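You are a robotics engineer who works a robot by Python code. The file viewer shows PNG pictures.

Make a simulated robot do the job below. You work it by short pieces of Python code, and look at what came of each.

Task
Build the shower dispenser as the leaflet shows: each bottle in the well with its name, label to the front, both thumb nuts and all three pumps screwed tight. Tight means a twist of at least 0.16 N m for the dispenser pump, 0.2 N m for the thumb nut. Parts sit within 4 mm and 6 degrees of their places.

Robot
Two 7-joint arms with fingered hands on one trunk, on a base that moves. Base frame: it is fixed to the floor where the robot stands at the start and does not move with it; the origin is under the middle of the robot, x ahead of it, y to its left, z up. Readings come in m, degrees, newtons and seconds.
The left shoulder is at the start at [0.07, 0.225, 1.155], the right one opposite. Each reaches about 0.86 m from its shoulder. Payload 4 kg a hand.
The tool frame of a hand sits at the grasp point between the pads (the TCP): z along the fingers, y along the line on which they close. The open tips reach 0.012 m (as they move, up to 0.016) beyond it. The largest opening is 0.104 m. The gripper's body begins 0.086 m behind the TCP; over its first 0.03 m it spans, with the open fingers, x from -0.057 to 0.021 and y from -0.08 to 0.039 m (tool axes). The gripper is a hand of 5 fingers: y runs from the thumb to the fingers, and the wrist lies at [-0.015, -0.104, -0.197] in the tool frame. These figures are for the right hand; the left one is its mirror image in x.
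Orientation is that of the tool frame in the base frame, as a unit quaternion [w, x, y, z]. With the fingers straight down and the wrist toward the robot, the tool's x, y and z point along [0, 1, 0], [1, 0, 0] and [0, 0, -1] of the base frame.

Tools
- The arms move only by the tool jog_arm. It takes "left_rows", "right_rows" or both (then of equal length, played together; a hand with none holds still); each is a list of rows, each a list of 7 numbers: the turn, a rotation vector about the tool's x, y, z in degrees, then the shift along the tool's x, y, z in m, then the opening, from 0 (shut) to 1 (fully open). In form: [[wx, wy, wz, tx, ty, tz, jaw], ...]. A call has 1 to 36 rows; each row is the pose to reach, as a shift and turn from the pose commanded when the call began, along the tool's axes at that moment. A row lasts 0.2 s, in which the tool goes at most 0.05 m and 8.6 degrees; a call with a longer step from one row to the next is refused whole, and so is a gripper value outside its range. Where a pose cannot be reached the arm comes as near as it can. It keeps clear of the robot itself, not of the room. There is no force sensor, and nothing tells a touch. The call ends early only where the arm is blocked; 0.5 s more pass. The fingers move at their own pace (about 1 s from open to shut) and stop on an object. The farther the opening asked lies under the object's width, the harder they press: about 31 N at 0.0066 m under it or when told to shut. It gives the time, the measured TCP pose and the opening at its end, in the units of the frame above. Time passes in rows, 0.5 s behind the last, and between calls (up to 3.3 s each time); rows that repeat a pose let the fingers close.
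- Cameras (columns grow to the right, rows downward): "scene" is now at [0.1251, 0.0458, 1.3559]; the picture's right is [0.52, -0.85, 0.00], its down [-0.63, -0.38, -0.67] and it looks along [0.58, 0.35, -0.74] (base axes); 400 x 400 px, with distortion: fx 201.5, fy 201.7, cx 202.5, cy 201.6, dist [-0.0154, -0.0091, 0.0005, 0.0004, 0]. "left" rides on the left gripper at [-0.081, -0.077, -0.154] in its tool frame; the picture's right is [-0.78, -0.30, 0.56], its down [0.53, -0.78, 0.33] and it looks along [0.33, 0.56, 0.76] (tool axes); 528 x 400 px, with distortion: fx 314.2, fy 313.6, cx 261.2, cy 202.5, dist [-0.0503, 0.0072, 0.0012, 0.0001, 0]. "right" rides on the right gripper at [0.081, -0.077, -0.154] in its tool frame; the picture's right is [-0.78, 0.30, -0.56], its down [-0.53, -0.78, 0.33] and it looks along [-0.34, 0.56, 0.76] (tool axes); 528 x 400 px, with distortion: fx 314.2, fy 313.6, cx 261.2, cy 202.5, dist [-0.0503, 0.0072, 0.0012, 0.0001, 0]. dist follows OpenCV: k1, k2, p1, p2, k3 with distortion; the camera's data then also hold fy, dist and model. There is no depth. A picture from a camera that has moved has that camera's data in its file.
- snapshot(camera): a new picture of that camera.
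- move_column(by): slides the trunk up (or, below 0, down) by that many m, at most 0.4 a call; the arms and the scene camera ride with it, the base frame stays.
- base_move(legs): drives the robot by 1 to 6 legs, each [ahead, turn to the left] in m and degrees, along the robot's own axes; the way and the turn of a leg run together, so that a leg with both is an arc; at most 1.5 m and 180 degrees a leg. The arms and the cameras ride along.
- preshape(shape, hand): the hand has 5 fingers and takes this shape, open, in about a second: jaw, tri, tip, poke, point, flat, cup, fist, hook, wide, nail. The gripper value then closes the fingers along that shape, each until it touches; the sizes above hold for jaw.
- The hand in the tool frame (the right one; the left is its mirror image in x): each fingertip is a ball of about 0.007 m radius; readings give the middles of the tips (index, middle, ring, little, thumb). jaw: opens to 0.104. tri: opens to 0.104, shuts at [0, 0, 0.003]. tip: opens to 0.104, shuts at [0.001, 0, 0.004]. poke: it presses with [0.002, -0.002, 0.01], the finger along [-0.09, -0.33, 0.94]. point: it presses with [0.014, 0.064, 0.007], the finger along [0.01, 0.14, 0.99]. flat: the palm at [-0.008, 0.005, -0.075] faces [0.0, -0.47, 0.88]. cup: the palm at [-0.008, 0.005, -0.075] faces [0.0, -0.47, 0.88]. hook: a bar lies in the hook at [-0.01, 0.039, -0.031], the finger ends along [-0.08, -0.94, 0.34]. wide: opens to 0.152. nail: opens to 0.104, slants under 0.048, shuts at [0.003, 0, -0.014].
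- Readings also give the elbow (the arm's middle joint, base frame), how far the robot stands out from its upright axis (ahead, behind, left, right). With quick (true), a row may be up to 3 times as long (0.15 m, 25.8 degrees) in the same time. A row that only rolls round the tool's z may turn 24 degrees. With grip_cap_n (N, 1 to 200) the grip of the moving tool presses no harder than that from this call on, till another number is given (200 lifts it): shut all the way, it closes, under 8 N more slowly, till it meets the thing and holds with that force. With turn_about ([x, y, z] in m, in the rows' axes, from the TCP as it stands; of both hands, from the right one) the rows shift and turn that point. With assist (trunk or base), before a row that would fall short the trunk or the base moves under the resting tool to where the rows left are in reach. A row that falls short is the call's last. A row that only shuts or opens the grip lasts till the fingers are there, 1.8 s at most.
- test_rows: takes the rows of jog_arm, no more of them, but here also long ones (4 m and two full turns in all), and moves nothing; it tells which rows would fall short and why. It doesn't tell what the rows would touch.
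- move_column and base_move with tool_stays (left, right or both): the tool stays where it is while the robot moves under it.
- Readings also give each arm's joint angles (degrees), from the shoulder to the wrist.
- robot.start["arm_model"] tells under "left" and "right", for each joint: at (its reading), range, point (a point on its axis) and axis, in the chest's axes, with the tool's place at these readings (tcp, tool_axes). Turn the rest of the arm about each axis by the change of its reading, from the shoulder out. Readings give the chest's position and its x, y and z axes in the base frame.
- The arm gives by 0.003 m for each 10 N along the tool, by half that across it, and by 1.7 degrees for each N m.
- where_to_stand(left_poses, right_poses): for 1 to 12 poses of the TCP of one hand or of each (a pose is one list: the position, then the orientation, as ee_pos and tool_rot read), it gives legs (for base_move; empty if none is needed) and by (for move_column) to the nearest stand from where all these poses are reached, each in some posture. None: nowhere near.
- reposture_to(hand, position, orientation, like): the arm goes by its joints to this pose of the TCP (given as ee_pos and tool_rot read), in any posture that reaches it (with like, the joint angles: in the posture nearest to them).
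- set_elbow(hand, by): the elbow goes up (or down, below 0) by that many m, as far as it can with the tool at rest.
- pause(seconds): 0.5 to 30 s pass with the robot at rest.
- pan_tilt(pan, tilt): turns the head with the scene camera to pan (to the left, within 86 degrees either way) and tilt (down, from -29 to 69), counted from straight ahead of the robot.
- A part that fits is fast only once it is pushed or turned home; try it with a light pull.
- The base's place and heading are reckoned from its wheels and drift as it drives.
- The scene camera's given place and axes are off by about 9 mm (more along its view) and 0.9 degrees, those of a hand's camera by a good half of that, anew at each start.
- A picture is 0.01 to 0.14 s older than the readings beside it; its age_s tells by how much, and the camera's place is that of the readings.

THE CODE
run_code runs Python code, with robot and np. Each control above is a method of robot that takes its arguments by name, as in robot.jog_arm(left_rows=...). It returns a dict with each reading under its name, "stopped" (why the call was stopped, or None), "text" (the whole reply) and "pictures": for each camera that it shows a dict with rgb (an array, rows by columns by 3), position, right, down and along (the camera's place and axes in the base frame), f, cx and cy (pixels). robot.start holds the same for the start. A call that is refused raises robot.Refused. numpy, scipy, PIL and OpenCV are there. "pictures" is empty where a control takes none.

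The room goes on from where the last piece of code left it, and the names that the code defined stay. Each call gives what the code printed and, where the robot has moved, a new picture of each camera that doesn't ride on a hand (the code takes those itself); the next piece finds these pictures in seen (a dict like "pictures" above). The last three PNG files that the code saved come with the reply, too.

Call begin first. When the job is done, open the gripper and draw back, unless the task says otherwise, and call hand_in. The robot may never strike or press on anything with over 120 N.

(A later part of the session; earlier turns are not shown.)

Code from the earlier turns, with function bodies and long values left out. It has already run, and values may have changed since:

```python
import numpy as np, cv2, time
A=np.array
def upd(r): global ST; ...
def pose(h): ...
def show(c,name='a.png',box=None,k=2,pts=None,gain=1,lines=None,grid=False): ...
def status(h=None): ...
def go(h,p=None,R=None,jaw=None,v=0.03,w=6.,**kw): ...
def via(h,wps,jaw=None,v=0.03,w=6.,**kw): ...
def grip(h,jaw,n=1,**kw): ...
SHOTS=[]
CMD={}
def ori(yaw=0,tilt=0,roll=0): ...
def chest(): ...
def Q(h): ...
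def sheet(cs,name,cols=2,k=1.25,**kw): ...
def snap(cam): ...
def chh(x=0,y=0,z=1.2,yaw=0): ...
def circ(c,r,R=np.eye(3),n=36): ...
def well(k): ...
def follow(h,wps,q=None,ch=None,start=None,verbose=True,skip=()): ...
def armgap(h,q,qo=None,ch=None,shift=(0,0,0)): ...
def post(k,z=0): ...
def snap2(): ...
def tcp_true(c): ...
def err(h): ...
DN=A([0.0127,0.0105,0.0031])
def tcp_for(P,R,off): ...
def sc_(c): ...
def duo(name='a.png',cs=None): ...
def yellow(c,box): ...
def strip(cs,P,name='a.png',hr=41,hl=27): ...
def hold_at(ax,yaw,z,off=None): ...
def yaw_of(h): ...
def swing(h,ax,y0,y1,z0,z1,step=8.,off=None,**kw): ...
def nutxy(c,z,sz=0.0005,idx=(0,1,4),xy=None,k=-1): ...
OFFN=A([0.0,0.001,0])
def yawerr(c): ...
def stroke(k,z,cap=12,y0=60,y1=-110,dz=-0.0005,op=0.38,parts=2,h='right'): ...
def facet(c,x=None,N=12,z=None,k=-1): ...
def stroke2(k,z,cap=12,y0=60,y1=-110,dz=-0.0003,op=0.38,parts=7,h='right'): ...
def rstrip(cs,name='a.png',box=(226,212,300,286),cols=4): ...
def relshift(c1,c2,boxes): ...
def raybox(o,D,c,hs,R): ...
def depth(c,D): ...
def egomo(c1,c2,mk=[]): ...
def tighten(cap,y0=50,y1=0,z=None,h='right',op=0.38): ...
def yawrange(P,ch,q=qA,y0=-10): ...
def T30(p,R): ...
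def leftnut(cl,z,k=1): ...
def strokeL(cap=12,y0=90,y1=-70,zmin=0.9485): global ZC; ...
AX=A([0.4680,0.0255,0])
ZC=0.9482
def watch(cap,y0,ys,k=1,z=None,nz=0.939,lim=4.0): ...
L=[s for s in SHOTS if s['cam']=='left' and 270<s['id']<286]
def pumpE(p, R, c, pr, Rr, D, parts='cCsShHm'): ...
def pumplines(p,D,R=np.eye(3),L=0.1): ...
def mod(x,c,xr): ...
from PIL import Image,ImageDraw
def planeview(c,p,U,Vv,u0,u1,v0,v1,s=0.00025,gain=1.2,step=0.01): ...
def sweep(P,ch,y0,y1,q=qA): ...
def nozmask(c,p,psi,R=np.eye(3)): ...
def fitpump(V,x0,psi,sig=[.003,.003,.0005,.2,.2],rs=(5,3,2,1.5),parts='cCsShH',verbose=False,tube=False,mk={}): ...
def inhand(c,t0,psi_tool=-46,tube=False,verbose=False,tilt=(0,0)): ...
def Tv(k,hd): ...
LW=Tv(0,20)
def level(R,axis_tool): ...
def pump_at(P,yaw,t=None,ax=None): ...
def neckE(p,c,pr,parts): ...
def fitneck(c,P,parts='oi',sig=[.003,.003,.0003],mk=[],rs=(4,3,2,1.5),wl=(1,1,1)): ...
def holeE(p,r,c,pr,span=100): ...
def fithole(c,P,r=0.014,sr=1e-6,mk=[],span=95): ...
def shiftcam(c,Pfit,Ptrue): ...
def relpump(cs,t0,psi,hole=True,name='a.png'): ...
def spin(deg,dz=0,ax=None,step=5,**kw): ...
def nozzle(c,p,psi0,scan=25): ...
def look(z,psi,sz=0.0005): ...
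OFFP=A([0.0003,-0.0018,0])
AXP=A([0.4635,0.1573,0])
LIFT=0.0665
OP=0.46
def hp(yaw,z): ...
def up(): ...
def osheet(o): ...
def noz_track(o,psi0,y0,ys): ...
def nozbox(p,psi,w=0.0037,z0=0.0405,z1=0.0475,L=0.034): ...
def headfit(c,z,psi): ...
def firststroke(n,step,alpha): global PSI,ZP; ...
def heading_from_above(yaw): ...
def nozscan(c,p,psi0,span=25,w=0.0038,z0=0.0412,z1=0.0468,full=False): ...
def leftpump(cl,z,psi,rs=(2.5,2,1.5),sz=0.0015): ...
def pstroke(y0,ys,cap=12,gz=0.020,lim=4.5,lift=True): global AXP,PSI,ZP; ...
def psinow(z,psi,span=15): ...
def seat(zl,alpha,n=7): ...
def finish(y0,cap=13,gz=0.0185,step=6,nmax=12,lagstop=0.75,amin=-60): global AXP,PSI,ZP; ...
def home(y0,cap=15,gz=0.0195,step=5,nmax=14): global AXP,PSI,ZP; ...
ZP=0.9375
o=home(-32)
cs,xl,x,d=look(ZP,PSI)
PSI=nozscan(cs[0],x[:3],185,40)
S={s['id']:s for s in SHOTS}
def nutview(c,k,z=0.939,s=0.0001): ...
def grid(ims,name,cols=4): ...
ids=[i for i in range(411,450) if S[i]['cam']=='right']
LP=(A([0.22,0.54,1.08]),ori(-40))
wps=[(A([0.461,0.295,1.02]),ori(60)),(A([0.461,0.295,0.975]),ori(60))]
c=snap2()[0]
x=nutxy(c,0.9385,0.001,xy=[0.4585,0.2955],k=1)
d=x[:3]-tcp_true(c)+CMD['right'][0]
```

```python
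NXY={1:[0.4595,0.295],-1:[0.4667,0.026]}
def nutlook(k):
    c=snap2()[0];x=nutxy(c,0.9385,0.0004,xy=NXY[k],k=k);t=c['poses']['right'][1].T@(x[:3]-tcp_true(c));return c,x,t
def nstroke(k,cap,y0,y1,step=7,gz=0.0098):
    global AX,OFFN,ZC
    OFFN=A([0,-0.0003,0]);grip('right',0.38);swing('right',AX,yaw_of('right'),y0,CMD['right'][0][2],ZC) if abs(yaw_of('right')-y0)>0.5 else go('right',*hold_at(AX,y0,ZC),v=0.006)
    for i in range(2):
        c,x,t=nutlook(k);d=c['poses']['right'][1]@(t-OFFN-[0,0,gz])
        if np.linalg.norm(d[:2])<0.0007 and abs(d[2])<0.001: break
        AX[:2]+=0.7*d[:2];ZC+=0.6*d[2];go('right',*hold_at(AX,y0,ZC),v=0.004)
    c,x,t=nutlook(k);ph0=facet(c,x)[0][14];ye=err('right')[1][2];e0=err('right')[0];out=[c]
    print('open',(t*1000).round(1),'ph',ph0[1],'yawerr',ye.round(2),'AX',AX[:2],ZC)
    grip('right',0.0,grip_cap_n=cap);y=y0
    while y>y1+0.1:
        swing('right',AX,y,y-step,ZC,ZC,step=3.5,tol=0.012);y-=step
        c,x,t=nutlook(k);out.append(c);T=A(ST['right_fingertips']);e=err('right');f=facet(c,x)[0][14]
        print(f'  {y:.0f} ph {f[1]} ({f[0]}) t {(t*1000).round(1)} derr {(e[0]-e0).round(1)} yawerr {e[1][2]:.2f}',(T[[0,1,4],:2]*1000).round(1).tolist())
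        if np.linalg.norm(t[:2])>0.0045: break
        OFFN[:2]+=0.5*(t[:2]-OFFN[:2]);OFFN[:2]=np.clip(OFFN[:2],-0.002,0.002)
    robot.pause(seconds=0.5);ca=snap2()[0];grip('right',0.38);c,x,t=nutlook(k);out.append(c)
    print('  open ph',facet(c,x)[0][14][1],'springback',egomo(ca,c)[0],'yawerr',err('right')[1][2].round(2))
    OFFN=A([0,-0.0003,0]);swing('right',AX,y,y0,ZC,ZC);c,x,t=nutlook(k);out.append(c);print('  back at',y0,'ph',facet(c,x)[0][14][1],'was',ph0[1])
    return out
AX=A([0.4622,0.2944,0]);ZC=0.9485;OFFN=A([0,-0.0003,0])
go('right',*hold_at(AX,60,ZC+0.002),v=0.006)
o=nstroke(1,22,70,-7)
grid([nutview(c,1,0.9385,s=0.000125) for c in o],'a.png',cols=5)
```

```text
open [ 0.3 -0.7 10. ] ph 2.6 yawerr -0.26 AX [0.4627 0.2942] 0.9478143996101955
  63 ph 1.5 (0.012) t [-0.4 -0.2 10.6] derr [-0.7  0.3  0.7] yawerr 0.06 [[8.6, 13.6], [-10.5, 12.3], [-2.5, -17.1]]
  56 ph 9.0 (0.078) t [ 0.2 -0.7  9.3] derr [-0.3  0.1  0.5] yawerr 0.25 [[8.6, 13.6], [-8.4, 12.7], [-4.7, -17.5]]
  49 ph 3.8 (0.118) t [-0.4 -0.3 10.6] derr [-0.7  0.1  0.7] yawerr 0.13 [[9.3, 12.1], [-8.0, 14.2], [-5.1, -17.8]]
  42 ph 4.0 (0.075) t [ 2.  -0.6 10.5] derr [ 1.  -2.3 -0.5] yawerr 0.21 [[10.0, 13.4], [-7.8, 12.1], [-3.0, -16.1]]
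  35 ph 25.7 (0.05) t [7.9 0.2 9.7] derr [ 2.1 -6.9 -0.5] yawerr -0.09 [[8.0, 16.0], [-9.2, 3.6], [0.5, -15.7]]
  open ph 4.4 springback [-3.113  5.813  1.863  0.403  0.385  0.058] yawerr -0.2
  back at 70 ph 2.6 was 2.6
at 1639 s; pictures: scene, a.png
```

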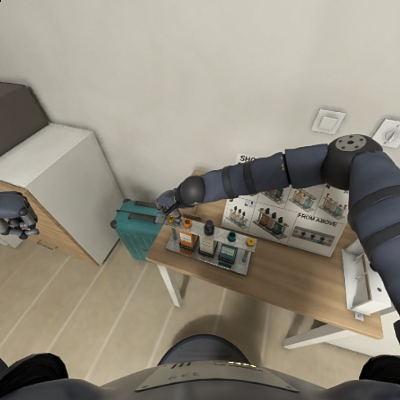

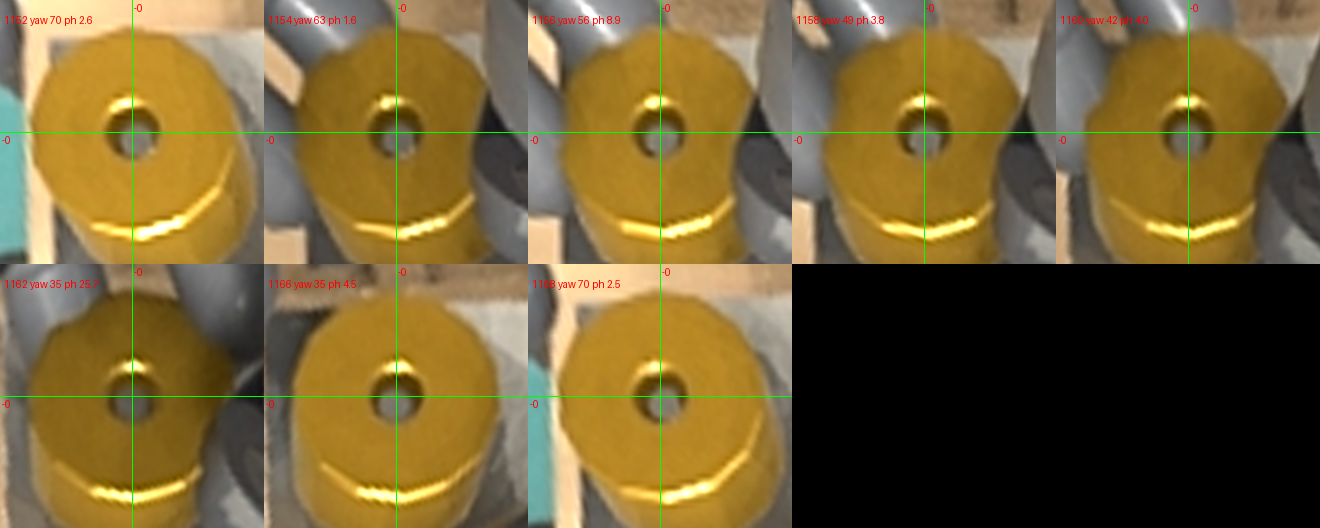

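```python
def nstroke(k,cap,y0,y1,step=7,gz=0.0092,off=(-0.0005,0.0005),fb=-0.4):
    global AX,OFFN,ZC
    O0=A([off[0],off[1],0]);OFFN=O0.copy();grip('right',0.38);swing('right',AX,yaw_of('right'),y0,CMD['right'][0][2],ZC) if abs(yaw_of('right')-y0)>0.5 else go('right',*hold_at(AX,y0,ZC),v=0.006)
    for i in range(2):
        c,x,t=nutlook(k);d=c['poses']['right'][1]@(t-OFFN-[0,0,gz])
        if np.linalg.norm(d[:2])<0.0007 and abs(d[2])<0.001: break
        AX[:2]+=0.7*d[:2];ZC+=0.6*d[2];go('right',*hold_at(AX,y0,ZC),v=0.004)
    c,x,t=nutlook(k);ph0=facet(c,x)[0][14];ye=err('right')[1][2];e0=err('right')[0];out=[c]
    print('open',(t*1000).round(1),'ph',ph0[1],'yawerr',ye.round(2),'AX',AX[:2],round(ZC,4))
    grip('right',0.0,grip_cap_n=cap);y=y0
    while y>y1+0.1:
        swing('right',AX,y,y-step,ZC,ZC,step=3.5,tol=0.013);y-=step
        c,x,t=nutlook(k);out.append(c);T=A(ST['right_fingertips']);e=err('right');f=facet(c,x)[0][14]
        print(f'  {y:.0f} ph {f[1]} ({f[0]}) t {(t*1000).round(1)} derr {(e[0]-e0).round(1)} yawerr {e[1][2]:.2f}',(T[[0,1,4],:2]*1000).round(1).tolist())
        if abs(t[0])>0.0035 or abs(t[1])>0.0045: break
        OFFN[0]=np.clip(O0[0]+fb*(t[0]-O0[0]),-0.002,0.002)
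    ca=snap2()[0];grip('right',0.38);c,x,t=nutlook(k);out.append(c)
    print('  open ph',facet(c,x)[0][14][1],'springback',egomo(ca,c)[0],'yawerr',err('right')[1][2].round(2))
    OFFN=O0.copy();swing('right',AX,y,y0,ZC,ZC);c,x,t=nutlook(k);out.append(c);print('  back at',y0,'ph',facet(c,x)[0][14][1],'was',ph0[1])
    return out
o=nstroke(1,30,70,-7)
grid([nutview(c,1,0.9385,s=0.000125) for c in o],'a.png',cols=5)
```

```text
open [-0.3  0.4  9.5] ph 2.9 yawerr -0.41 AX [0.4627 0.2942] 0.9478
  63 ph 2.5 (0.083) t [0.  2.2 9.1] derr [-0.  -2.7 -0.3] yawerr -0.45 [[14.2, 10.5], [-12.9, 8.4], [-1.1, -15.0]]
  56 ph 9.4 (0.13) t [4.8 0.5 8.9] derr [ 3.7 -3.1 -0.1] yawerr -0.34 [[11.9, 16.4], [-8.0, 9.1], [-0.5, -14.4]]
  open ph 5.4 springback [-4.427  2.918  1.105  0.058  0.221  0.294] yawerr -0.08
  back at 70 ph 3.1 was 2.9
at 1645 s; pictures: scene, a.png
```

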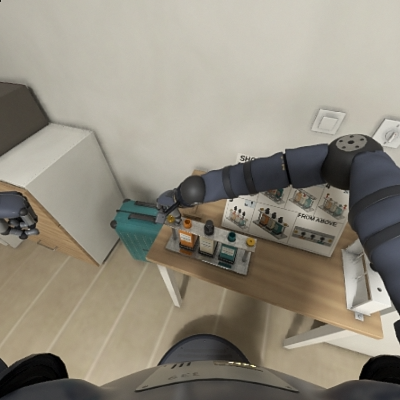

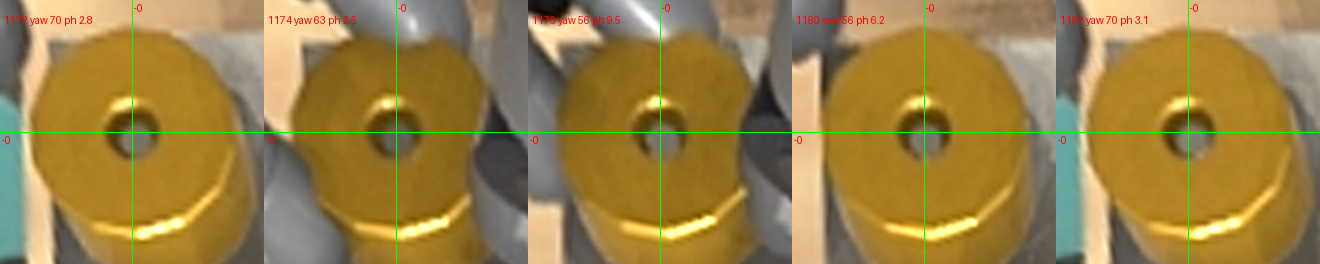

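```python
import inspect
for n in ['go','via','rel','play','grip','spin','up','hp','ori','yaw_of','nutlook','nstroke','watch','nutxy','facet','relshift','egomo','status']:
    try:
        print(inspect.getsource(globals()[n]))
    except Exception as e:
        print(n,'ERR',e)
status()
```

```text
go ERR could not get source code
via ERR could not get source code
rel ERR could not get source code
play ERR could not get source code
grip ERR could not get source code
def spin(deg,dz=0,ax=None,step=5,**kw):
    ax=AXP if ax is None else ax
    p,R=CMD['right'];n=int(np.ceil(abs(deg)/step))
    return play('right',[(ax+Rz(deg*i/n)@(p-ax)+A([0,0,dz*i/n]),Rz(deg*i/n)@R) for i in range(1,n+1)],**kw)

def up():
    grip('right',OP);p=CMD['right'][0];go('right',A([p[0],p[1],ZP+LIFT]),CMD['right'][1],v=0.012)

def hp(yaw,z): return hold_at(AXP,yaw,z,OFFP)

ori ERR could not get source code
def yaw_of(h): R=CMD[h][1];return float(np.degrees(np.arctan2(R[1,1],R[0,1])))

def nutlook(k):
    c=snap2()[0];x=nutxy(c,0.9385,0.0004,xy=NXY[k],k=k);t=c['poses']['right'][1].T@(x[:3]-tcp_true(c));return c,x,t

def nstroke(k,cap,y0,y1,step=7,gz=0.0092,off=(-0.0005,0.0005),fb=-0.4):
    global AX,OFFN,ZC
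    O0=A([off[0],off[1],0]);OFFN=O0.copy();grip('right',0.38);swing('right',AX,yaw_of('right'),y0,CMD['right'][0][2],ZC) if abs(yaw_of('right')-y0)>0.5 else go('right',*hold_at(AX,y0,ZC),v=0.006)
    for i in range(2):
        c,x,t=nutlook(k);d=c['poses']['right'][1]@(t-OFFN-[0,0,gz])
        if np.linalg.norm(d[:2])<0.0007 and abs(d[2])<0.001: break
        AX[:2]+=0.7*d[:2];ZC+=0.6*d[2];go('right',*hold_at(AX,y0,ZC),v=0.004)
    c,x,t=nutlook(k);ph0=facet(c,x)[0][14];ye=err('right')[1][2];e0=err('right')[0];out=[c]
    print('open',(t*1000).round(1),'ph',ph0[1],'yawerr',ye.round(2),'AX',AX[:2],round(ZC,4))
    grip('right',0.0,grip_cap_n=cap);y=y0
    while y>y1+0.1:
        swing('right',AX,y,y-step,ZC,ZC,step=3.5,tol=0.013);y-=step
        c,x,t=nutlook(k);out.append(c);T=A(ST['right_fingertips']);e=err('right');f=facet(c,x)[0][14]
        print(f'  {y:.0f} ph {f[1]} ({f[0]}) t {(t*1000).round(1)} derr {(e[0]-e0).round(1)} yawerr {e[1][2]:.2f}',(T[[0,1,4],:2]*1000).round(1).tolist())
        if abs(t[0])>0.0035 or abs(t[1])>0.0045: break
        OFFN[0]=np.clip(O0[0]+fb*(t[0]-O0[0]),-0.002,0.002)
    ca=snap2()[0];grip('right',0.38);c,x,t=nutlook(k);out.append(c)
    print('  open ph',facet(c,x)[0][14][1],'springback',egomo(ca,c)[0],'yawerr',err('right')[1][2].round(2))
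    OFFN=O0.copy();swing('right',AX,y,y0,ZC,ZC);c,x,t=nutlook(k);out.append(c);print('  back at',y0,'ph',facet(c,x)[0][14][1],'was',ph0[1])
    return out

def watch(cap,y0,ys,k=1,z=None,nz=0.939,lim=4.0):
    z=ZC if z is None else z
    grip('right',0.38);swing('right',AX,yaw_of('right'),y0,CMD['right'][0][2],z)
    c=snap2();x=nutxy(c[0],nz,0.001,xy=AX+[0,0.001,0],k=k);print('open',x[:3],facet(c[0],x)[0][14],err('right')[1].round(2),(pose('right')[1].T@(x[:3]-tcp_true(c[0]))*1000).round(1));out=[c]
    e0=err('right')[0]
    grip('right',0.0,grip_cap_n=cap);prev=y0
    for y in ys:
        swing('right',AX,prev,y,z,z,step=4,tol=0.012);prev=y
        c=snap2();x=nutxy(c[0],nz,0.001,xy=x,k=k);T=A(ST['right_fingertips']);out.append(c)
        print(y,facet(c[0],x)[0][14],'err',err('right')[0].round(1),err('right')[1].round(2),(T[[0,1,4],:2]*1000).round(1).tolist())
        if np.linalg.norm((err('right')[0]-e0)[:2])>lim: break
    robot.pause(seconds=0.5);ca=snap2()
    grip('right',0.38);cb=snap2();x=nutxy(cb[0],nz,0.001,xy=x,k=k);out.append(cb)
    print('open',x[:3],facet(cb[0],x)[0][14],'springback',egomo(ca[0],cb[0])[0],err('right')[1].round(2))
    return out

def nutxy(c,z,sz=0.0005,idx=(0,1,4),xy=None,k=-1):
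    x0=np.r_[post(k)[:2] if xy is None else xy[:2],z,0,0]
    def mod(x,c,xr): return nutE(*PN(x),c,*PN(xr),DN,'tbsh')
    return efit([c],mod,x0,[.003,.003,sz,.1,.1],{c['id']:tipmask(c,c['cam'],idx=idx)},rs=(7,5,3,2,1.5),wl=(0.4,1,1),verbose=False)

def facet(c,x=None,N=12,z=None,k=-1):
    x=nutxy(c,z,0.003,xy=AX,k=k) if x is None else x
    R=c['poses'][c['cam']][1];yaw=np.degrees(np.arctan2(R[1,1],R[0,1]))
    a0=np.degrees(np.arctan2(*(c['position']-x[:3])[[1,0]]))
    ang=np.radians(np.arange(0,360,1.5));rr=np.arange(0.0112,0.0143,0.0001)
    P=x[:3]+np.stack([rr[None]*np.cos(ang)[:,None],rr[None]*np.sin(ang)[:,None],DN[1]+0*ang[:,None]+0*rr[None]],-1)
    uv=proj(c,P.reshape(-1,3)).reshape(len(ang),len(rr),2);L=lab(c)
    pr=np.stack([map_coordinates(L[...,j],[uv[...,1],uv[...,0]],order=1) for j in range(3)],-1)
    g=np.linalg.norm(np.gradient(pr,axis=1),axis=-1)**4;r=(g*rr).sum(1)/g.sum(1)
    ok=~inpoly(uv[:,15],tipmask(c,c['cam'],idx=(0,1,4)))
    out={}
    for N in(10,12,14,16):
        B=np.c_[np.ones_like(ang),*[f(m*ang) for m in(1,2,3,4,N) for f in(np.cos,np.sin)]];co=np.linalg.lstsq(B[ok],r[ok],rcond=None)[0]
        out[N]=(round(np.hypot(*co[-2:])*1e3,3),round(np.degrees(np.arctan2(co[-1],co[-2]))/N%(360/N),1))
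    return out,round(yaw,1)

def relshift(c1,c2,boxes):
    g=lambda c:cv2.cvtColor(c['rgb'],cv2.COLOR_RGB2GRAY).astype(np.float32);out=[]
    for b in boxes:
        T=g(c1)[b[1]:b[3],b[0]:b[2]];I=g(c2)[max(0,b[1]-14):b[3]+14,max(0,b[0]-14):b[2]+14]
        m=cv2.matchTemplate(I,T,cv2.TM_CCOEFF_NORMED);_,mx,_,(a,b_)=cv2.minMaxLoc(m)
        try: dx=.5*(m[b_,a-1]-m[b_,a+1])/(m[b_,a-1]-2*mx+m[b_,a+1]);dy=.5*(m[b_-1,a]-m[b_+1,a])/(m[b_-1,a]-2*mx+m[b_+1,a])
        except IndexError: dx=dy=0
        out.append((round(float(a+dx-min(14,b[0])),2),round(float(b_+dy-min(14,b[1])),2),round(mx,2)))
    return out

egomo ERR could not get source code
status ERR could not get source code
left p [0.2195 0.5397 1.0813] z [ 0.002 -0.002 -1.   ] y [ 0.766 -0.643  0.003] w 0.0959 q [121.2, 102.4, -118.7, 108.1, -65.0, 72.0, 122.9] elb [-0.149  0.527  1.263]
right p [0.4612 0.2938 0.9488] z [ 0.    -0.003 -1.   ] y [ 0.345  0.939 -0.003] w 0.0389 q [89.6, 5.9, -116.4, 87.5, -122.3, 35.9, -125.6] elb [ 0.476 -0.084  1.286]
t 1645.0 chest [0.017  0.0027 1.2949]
at 1645 s; pictures: none, as the robot has not moved
```

```python
print(NXY,AX,ZC,OFFN,DN)
c=snap2();print(len(c))
Image.fromarray(c[0]['rgb']).resize((1056,800),Image.LANCZOS).save('r.png')
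```

```text
{1: [0.4595, 0.295], -1: [0.4667, 0.026]} [0.4627 0.2942 0.    ] 0.9478143996101955 [-0.0005  0.0005  0.    ] [0.0127 0.0105 0.0031]
2
at 1645 s; pictures: r.png
```

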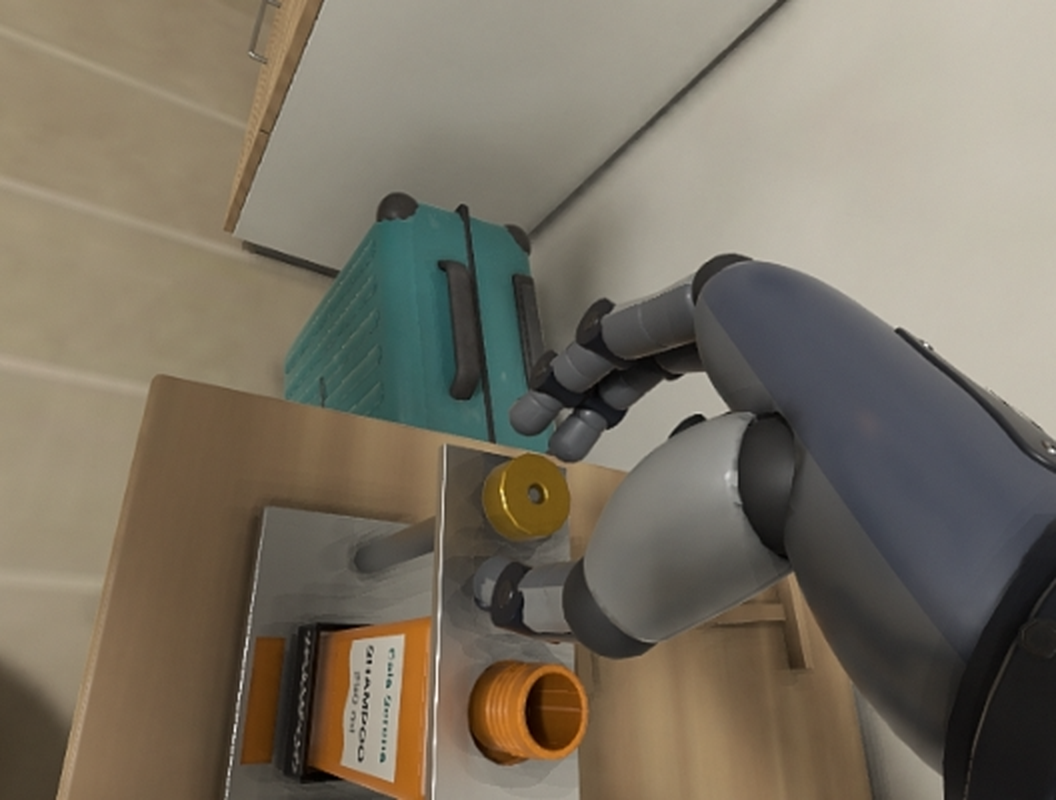

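```python
print([well(k) for k in(-1,0,1)],post(-1,0),post(1,0))
grip('right',0.38,grip_cap_n=12)
p=CMD['right'][0];go('right',A([p[0],p[1],1.04]),CMD['right'][1],v=0.015)
ch=chest();print(ch)
print(yawrange(A([0.468,0.0255,0.948]),ch,q=Q('right')),yawrange(A([0.468,0.0255,0.948]),ch))
for hd in (0,10,20): print(hd,[yawrange(A(P),chh(0.017,0.003,1.294,hd)) for P in ([0.468,0.0255,0.948],[0.467,0.092,0.957],[0.465,0.159,0.957],[0.463,0.226,0.957])])
status()
```

```text
[array([0.4636, 0.0857, 0.    ]), array([0.4614, 0.1607, 0.    ]), array([0.4592, 0.2357, 0.    ])] [0.4654 0.0258 0.    ] [0.4574 0.2956 0.    ]
(array([0.0168, 0.0024, 1.2949]), array([[ 0.9377, -0.3476, -0.0001],
       [ 0.3476,  0.9377,  0.0002],
       [ 0.0001, -0.0002,  1.    ]]))
[np.float64(80.34206096906291), np.float64(-189.6579390309371)] [np.float64(80.34206096906291), np.float64(-189.6579390309371)]
0 [[np.float64(75.0), np.float64(-210.0)], [np.float64(75.0), np.float64(-85.0)], [np.float64(75.0), np.float64(-30.0)], [None, None]]
10 [[np.float64(80.0), np.float64(-200.0)], [np.float64(80.0), np.float64(-200.0)], [np.float64(85.0), np.float64(-90.0)], [np.float64(80.0), np.float64(-30.0)]]
20 [[np.float64(80.0), np.float64(-190.0)], [np.float64(85.0), np.float64(-190.0)], [np.float64(90.0), np.float64(-190.0)], [np.float64(90.0), np.float64(-95.0)]]
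left p [0.2193 0.5396 1.0814] z [ 0.002 -0.002 -1.   ] y [ 0.766 -0.643  0.003] w 0.0959 q [121.2, 102.4, -118.7, 108.1, -65.0, 72.0, 122.9] elb [-0.149  0.527  1.263]
right p [0.4584 0.2923 1.0411] z [ 0.001 -0.001 -1.   ] y [ 0.346  0.938 -0.001] w 0.0389 q [99.8, 8.4, -111.6, 93.1, -109.8, 40.9, -130.9] elb [ 0.477 -0.099  1.343]
t 1647.1 chest [0.0168 0.0024 1.2949]
at 1647 s; pictures: scene
```

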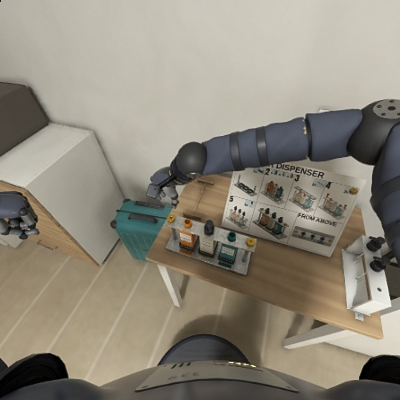

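```python
AXL,ZCL=AX.copy(),ZC
AX=A([0.468,0.0255,0.]);ZC=0.948;OFFN=A([-0.0005,0.0005,0])
go('right',*hold_at(AX,60,1.04),v=0.04)
go('right',*hold_at(AX,60,0.975),v=0.015)
c,x,t_=nutlook(-1);print(x,(t_*1000).round(1),Q('right').round(0))
show(c,'r.png',k=2,gain=1.2,pts=[x[:3]+[0,0,0.0105]]);
```

```text
[ 0.4678  0.0242  0.9386  0.0002 -0.0065] [-3.8  2.3 37.9] [  96.   54. -123.  129. -141.   41. -120.]
at 1651 s; pictures: scene, r.png
```

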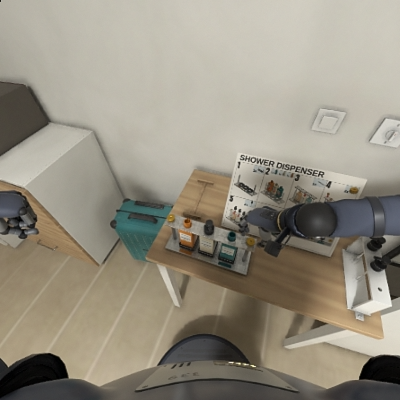

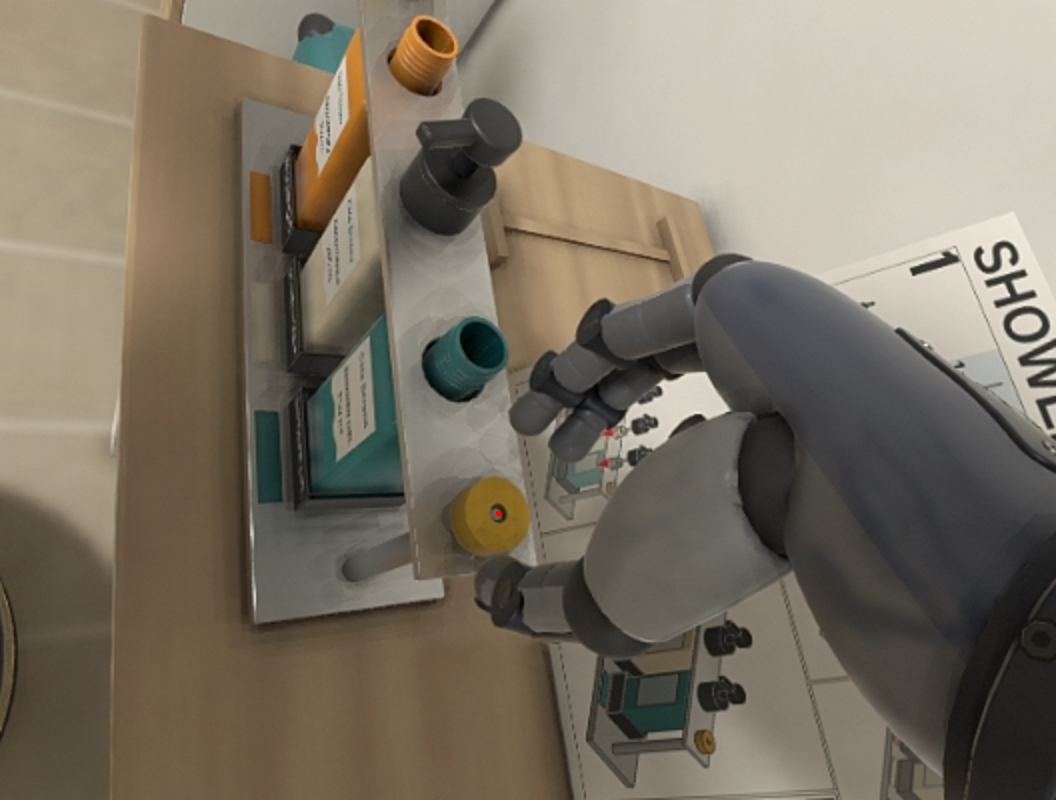

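```python
d=c['poses']['right'][1]@(t_-OFFN-[0,0,0.0362]);print(d)
AX[:2]+=0.8*d[:2];go('right',*hold_at(AX,60,0.960),v=0.008)
c,x,t_=nutlook(-1);print(x,(t_*1000).round(1))
d=c['poses']['right'][1]@(t_-OFFN-[0,0,0.0212]);print(d);AX[:2]+=0.7*d[:2];ZC=0.948+0.6*d[2]
o=nstroke(-1,22,60,-10)
sheet([o[0],o[len(o)//2],o[-3],o[-1]],'s.png',k=3,box=(190,180,350,330),gain=1.3)
```

```text
[ 0.0037 -0.0001 -0.0017]
[ 0.4667  0.0239  0.9384 -0.0017 -0.006 ] [-0.9  0.2 22.3]
[ 0.0002 -0.0004 -0.0011]
open [0.1 0.8 9.7] ph 11.6 yawerr -0.35 AX [0.4711 0.0251] 0.9474
  53 ph 11.0 (0.084) t [-0.8  1.1 10.3] derr [-2.   0.5  1.9] yawerr 0.02 [[9.9, 14.2], [-10.1, 14.7], [-2.0, -16.3]]
  46 ph 12.7 (0.029) t [-1.4 -0.2  9.4] derr [-2.1  1.6  1. ] yawerr -0.04 [[11.0, 12.3], [-9.2, 15.0], [-1.4, -17.9]]
  39 ph 13.0 (0.076) t [-3.   0.4 10.6] derr [-3.   2.6  1.1] yawerr 0.19 [[10.6, 11.2], [-9.2, 15.0], [-0.3, -16.0]]
  32 ph 13.7 (0.081) t [-2.4  0.5  9.6] derr [-3.4  2.7  1. ] yawerr 0.48 [[10.6, 11.2], [-8.5, 16.2], [-0.9, -16.4]]
  25 ph 12.4 (0.156) t [-3.   1.1 10.1] derr [-3.4  2.8  0.9] yawerr 0.60 [[10.6, 11.2], [-8.5, 16.2], [-2.2, -16.9]]
  18 ph 9.1 (0.056) t [-3.9  1.3 10.7] derr [-3.3  4.3  0.2] yawerr 0.72 [[9.7, 11.5], [-8.3, 15.8], [-2.2, -16.9]]
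  open ph 11.2 springback [ 2.438 -2.66   0.23  -0.064 -0.035 -0.884] yawerr 0.03
  back at 60 ph 12.2 was 11.6
at 1662 s; pictures: scene, s.png
```

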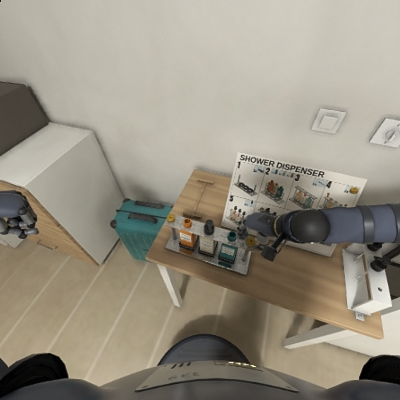

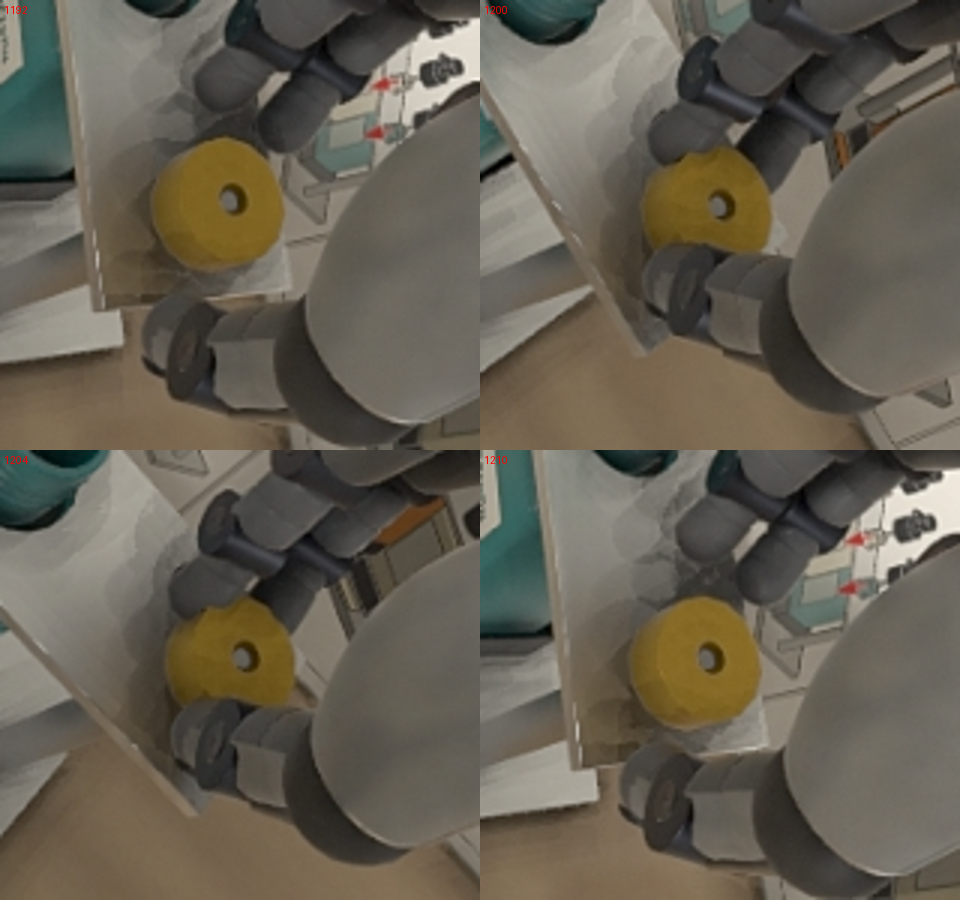

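```python
o=nstroke(-1,24,35,-35,step=7,off=(0.0005,0.0005),fb=0.0)
sheet([o[0],o[len(o)//2],o[-3],o[-1]],'s.png',k=3,box=(190,180,350,330),gain=1.3)
```

```text
open [1.1 0.9 8.8] ph 6.4 yawerr 0.03 AX [0.4705 0.0231] 0.9468
  28 ph 13.7 (0.129) t [1.1 0.9 9.6] derr [ 0.9 -0.8  0.5] yawerr -0.23 [[9.2, 16.2], [-8.5, 13.5], [-0.7, -15.7]]
  21 ph 13.4 (0.108) t [1.3 0.8 9. ] derr [ 0.7 -1.2  0.4] yawerr -0.10 [[9.2, 16.2], [-12.7, 10.4], [-1.9, -15.6]]
  14 ph 21.3 (0.013) t [3.6 0.8 8.9] derr [ 1.3 -2.9 -1. ] yawerr -0.21 [[11.4, 14.7], [-9.6, 9.3], [-1.9, -15.6]]
  open ph 7.3 springback [-0.273  2.617  0.415  0.078  0.125 -0.089] yawerr -0.1
  back at 35 ph 10.7 was 6.4
at 1672 s; pictures: scene, s.png
```

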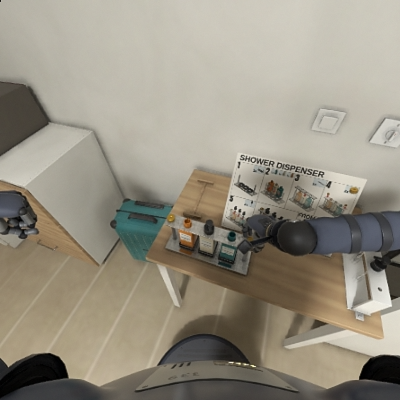

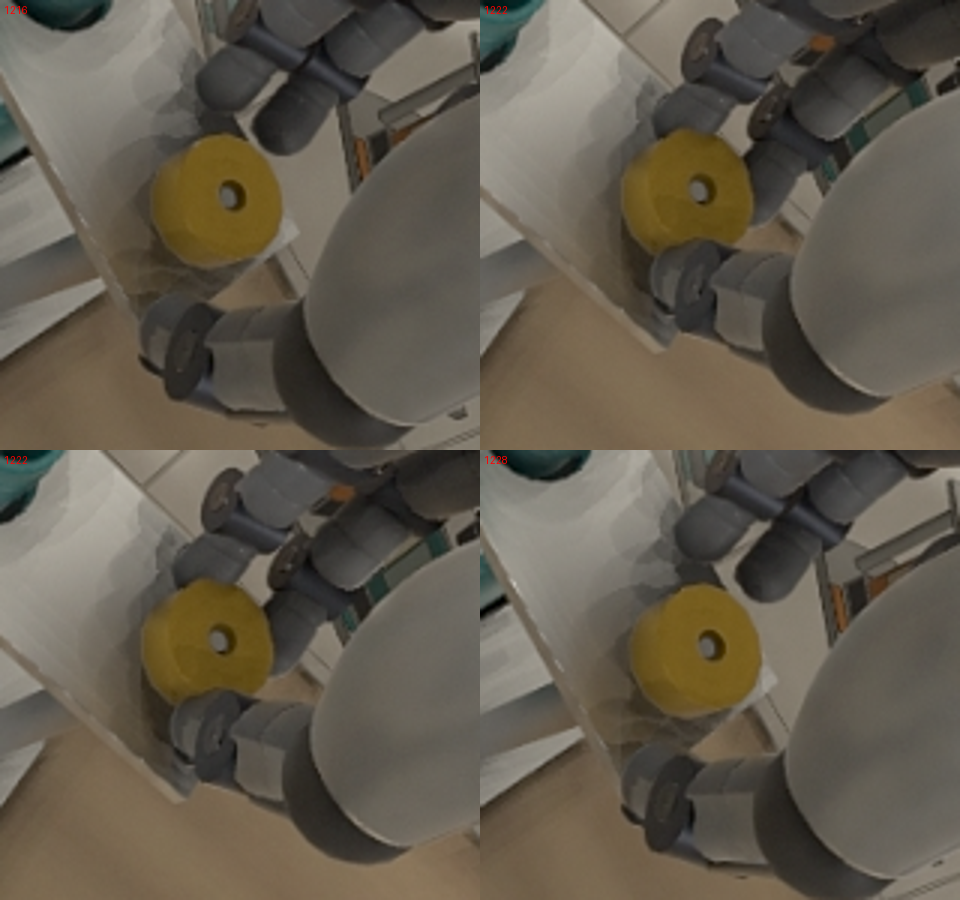

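```python
o=nstroke(-1,21,60,-10,step=7,off=(-0.0004,0.0005),fb=-0.3)
sheet([o[0],o[len(o)//2],o[-3],o[-1]],'s.png',k=3,box=(190,180,350,330),gain=1.3)
```

```text
open [-0.1  1.   8.4] ph 10.1 yawerr -0.24 AX [0.4709 0.0243] 0.9461
  53 ph 10.8 (0.098) t [-0.5 -0.   7.6] derr [0.1 0.5 0.2] yawerr -0.31 [[9.3, 13.2], [-9.2, 14.4], [-1.7, -17.9]]
  46 ph 9.6 (0.057) t [-1.8  0.5  8.3] derr [-0.8  0.2  0.3] yawerr -0.07 [[9.9, 12.8], [-9.2, 14.4], [-2.3, -18.0]]
  39 ph 11.4 (0.121) t [-3.3  1.1  9.8] derr [-1.3  0.7  0.5] yawerr -0.17 [[9.8, 11.8], [-9.1, 16.0], [-1.4, -17.5]]
  32 ph 10.7 (0.103) t [-2.3  0.7  8.8] derr [-1.3  0.8  0.8] yawerr 0.03 [[9.8, 11.8], [-8.0, 17.3], [-1.7, -16.2]]
  25 ph 9.0 (0.104) t [-3.3  1.4  9. ] derr [-1.   2.9  1. ] yawerr 0.60 [[9.1, 13.3], [-10.0, 16.0], [-0.8, -16.4]]
  18 ph 5.6 (0.063) t [-3.7  1.3  8.3] derr [-1.9  2.9 -0.1] yawerr 0.38 [[9.6, 12.3], [-10.0, 16.0], [-2.8, -16.4]]
  open ph 7.7 springback [ 2.328 -2.907 -0.204 -0.206 -0.058 -0.745] yawerr -0.31
  back at 60 ph 9.5 was 10.1
at 1683 s; pictures: scene, s.png
```

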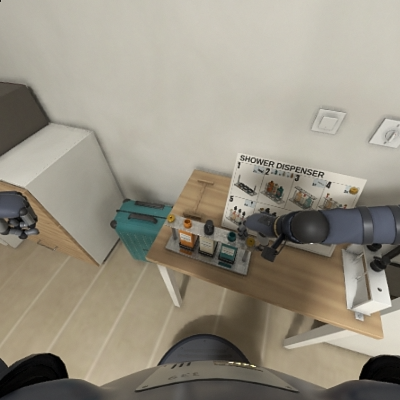

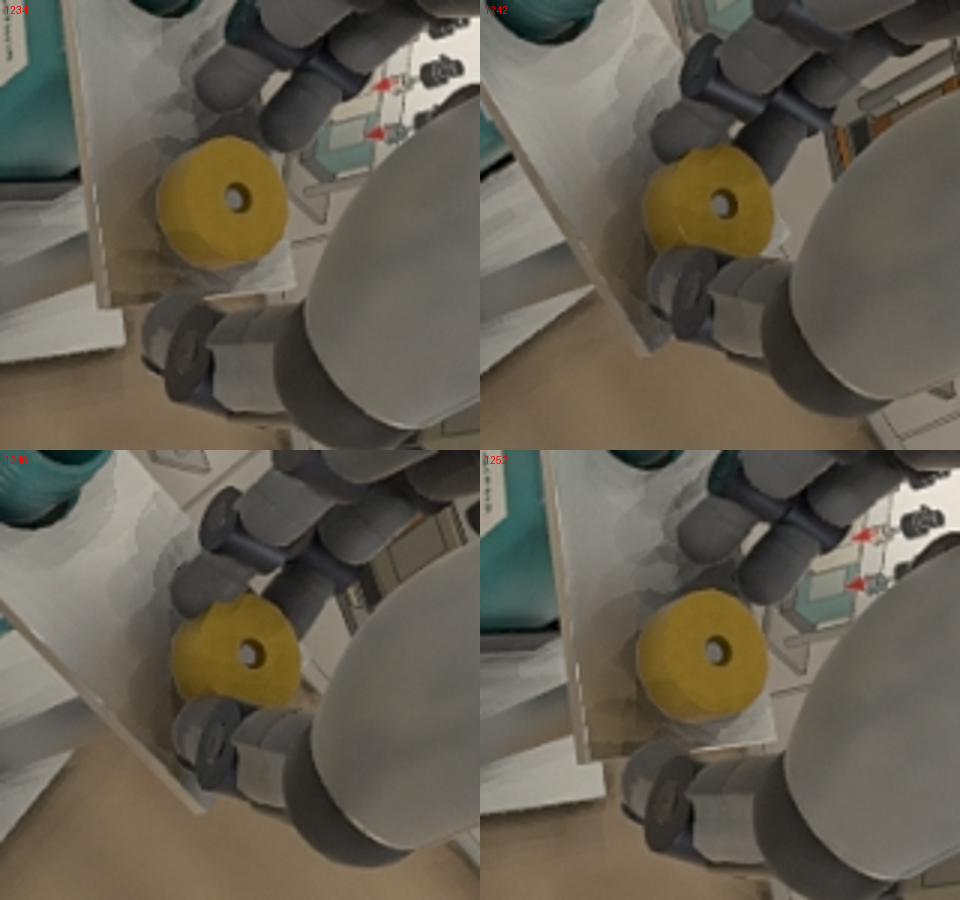

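```python
src=inspect.getsource(nstroke).replace('def nstroke(k,cap,y0,y1,step=7,gz=0.0092,off=(-0.0005,0.0005),fb=-0.4)','def nstroke2(k,cap,y0,y1,step=7,gz=0.0092,off=(-0.0005,0.0005),fb=-0.4,lim=0.0048)').replace('abs(t[0])>0.0035','abs(t[0])>lim')
exec(src)
o=nstroke2(-1,23,60,-24,step=7,off=(-0.0003,0.0005),fb=-0.4)
sheet([o[0],o[len(o)//2],o[-3],o[-1]],'s.png',k=3,box=(190,180,350,330),gain=1.3)
```

```text
open [-0.  -0.2  8.4] ph 9.2 yawerr -0.49 AX [0.4723 0.0244] 0.9455
  53 ph 8.6 (0.057) t [-1.  -0.4  8.8] derr [ 0.8 -0.2  0.9] yawerr 0.05 [[7.8, 12.6], [-9.3, 12.6], [-2.7, -18.5]]
  46 ph 9.3 (0.105) t [-0.8 -0.6  8.8] derr [ 1.  -0.4  0.9] yawerr 0.30 [[9.0, 13.1], [-9.5, 12.9], [-3.8, -18.0]]
  39 ph 7.4 (0.132) t [ 0.8 -0.   8.6] derr [ 1.2 -3.1 -0.5] yawerr 0.30 [[11.2, 12.3], [-9.6, 11.5], [-4.4, -16.8]]
  32 ph 9.8 (0.082) t [-0.3 -1.1  8.2] derr [ 2.2 -1.3 -0.3] yawerr 0.14 [[8.9, 13.3], [-8.8, 11.7], [3.5, -17.9]]
  25 ph 7.2 (0.07) t [-0.8 -0.7  8.4] derr [ 1.6 -0.9 -0.3] yawerr 0.71 [[8.3, 12.3], [-9.0, 11.6], [1.2, -18.0]]
  18 ph 6.1 (0.117) t [-2.2 -0.4  8.8] derr [0.8 1.  0. ] yawerr 0.49 [[8.3, 12.3], [-9.1, 13.2], [-2.0, -17.2]]
  11 ph 6.7 (0.026) t [-1.1 -0.5  9.9] derr [ 1.7 -1.7  0.9] yawerr 0.26 [[7.5, 13.1], [-8.4, 11.4], [-2.3, -19.3]]
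  4 ph 8.5 (0.07) t [-0.2 -1.5  8. ] derr [ 1.6 -2.5  0.8] yawerr 0.45 [[7.5, 12.6], [-8.4, 11.4], [-3.1, -17.6]]
  -3 ph 4.4 (0.132) t [-0.4 -1.   8.5] derr [ 1.4 -3.2  0.7] yawerr 0.80 [[7.5, 12.6], [-10.0, 12.2], [-4.4, -17.4]]
  -10 ph 0.2 (0.066) t [ 0.8 -0.6  8.3] derr [ 1.8 -3.5  0.8] yawerr 0.48 [[7.9, 14.2], [-9.1, 10.4], [-3.7, -16.8]]
  -17 ph 23.6 (0.092) t [ 0.5 -1.1  7.5] derr [-0.2 -3.5  1.4] yawerr 0.52 [[7.9, 14.2], [-9.1, 10.4], [-5.4, -16.7]]
  -24 ph 12.9 (0.042) t [-1.3 -8.5  6.4] derr [ 6.2 -4.3 -0.8] yawerr -0.21 [[6.0, 7.9], [-10.4, 6.4], [14.2, 6.5]]
  off right [0.003  0.0032 0.0081] [ 0.2292 -0.0048 -1.0826] [  77.8   30.3 -105.3  120.9 -134.5  105.7  -40.9]
Traceback (most recent call last):
  File "code242", line 3, in <module>
    o=nstroke2(-1,23,60,-24,step=7,off=(-0.0003,0.0005),fb=-0.4)
Short: right
at 1701 s; pictures: scene
```

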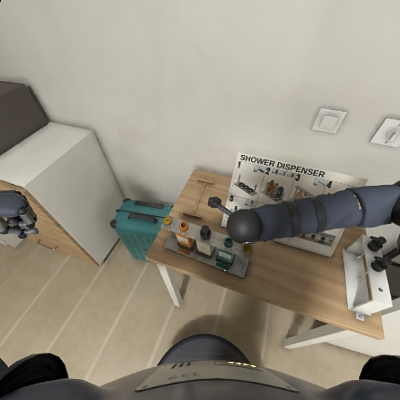

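```python
status();print((A(ST['right_fingertips'])*1000).round(1),err('right'),CMD['right'][0],ST.get('stopped'))
c=snap2()[0];show(c,'r.png',k=2,gain=1.3);show(c,'a.png',k=6,gain=1.4,box=(190,180,350,330));
```

```text
left p [0.2193 0.5405 1.0802] z [ 0.002 -0.002 -1.   ] y [ 0.766 -0.643  0.003] w 0.0959 q [120.8, 102.3, -117.8, 108.2, -64.8, 72.4, 123.1] elb [-0.15   0.528  1.259]
right p [0.4751 0.0284 0.9536] z [ 0.     0.004 -1.   ] y [ 0.906 -0.424 -0.002] w 0.0397 q [77.8, 30.3, -105.3, 120.9, -134.5, 105.7, -40.9] elb [ 0.481 -0.227  1.225]
t 1701.3 chest [0.017  0.0029 1.2923]
[[  8.6  26.9   3.7]
 [ -8.9  27.    3.4]
 [-25.   -6.5 -56.2]
 [-36.2  -7.8 -62.4]
 [  2.1 -21.2   1.9]] (array([0., 0., 0.]), array([0., 0., 0.])) [0.4751 0.0284 0.9536] None
at 1701 s; pictures: r.png, a.png
```

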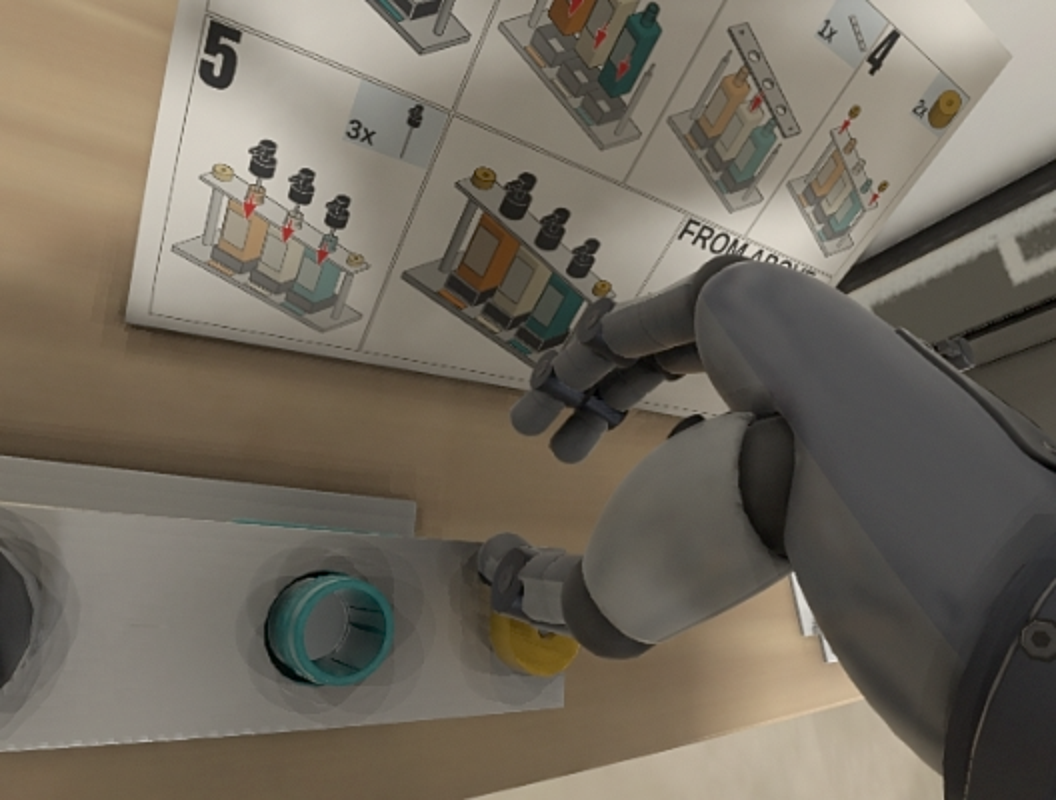

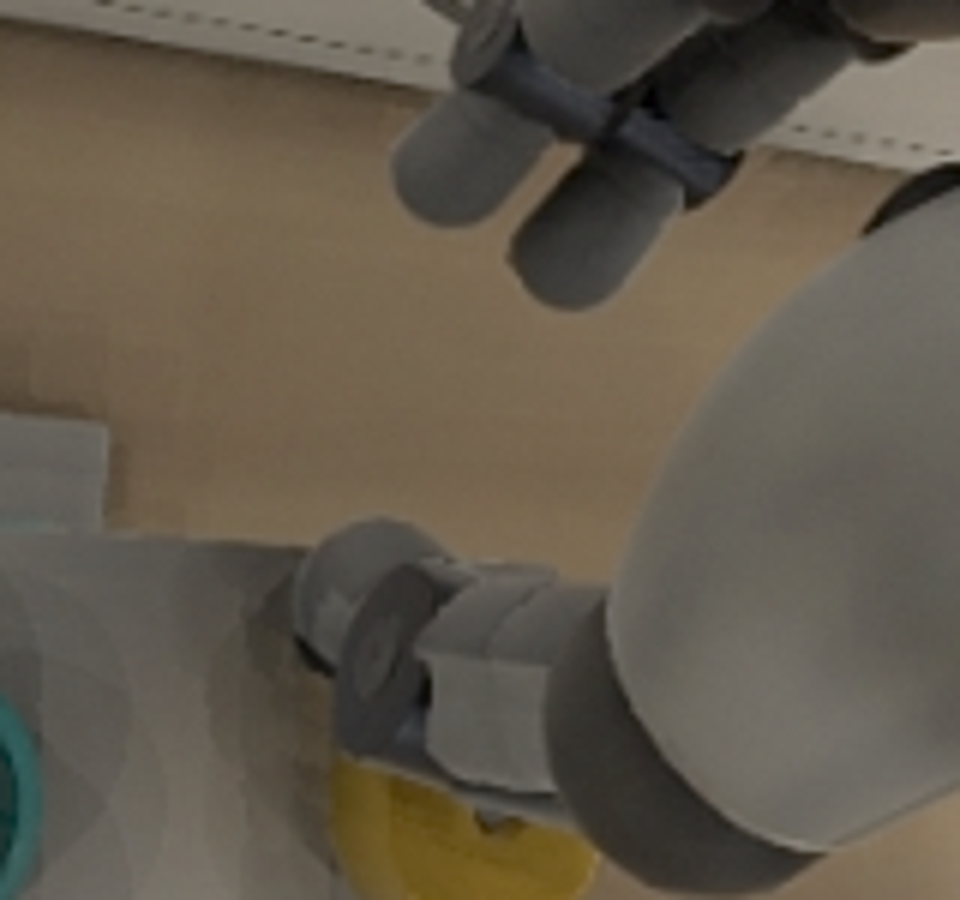

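```python
p,R=CMD['right']
go('right',p+R@A([0,0.003,0])+A([0,0,0.012]),R,v=0.004,grip_cap_n=12)
go('right',CMD['right'][0]+A([0,0,0.05]),R,v=0.012)
status();c=snap2()[0];cs_=snap('scene')
L=[circ(np.r_[post(-1,0)[:2]+[0.0015,0],0.949],0.0127),circ(np.r_[well(-1)[:2],0.955],0.012),circ(np.r_[well(0)[:2],0.987],0.0112),circ(np.r_[well(1)[:2],0.955],0.012),circ(np.r_[post(1,0)[:2]+[0.0015,0],0.949],0.0127)]
show(c,'r.png',k=2,gain=1.3,lines=L);show(cs_,'a.png',k=6,gain=1.2,box=(140,170,300,310),lines=L);
```

```text
off right [-0.0011 -0.0028 -0.0085] [-0.2396 -0.3368  0.1499] [  83.8   29.  -111.2  121.4 -130.8  102.3  -37.4]
Traceback (most recent call last):
  File "code244", line 2, in <module>
    go('right',p+R@A([0,0.003,0])+A([0,0,0.012]),R,v=0.004,grip_cap_n=12)
    ~~^^^^^^^^^^^^^^^^^^^^^^^^^^^^^^^^^^^^^^^^^^^^^^^^^^^^^^^^^^^^^^^^^^^
Short: right
at 1703 s; pictures: scene
```

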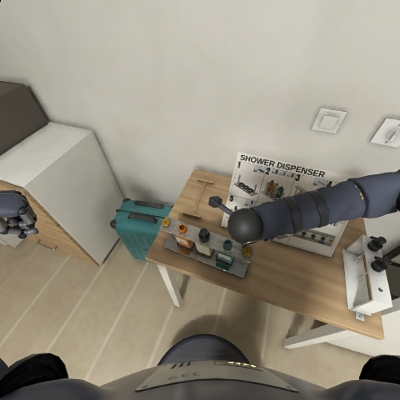

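```python
status();print((A(ST['right_fingertips'])*1000).round(1),CMD['right'][0],ST.get('stopped'))
c=snap2()[0];cs_=snap('scene')
L=[circ(np.r_[post(-1,0)[:2]+[0.0015,0],0.949],0.0127),circ(np.r_[well(-1)[:2],0.955],0.012),circ(np.r_[well(0)[:2],0.987],0.0112),circ(np.r_[well(1)[:2],0.955],0.012),circ(np.r_[post(1,0)[:2]+[0.0015,0],0.949],0.0127)]
show(c,'r.png',k=2,gain=1.3,lines=L);show(cs_,'a.png',k=6,gain=1.2,box=(140,170,300,310),lines=L);show(cs_,'b.png',k=6,gain=1.2,box=(140,170,300,310));
```

```text
left p [0.2213 0.5397 1.0802] z [-0.    -0.002 -1.   ] y [ 0.766 -0.643  0.001] w 0.0959 q [120.8, 102.3, -117.8, 108.2, -64.8, 72.4, 123.1] elb [-0.149  0.529  1.258]
right p [0.4767 0.0243 0.9571] z [ 0.006 -0.    -1.   ] y [ 0.907 -0.422  0.006] w 0.0444 q [83.8, 29.0, -111.2, 121.4, -130.8, 102.3, -37.4] elb [ 0.489 -0.217  1.253]
t 1702.6 chest [0.0194 0.0026 1.2933]
[[  8.6  26.9   3.7]
 [ -8.9  27.    3.4]
 [-25.   -6.5 -56.2]
 [-36.2  -7.8 -62.4]
 [ -0.4 -32.6   2.6]] [0.4767 0.0243 0.9571] None
at 1703 s; pictures: r.png, a.png, b.png
```

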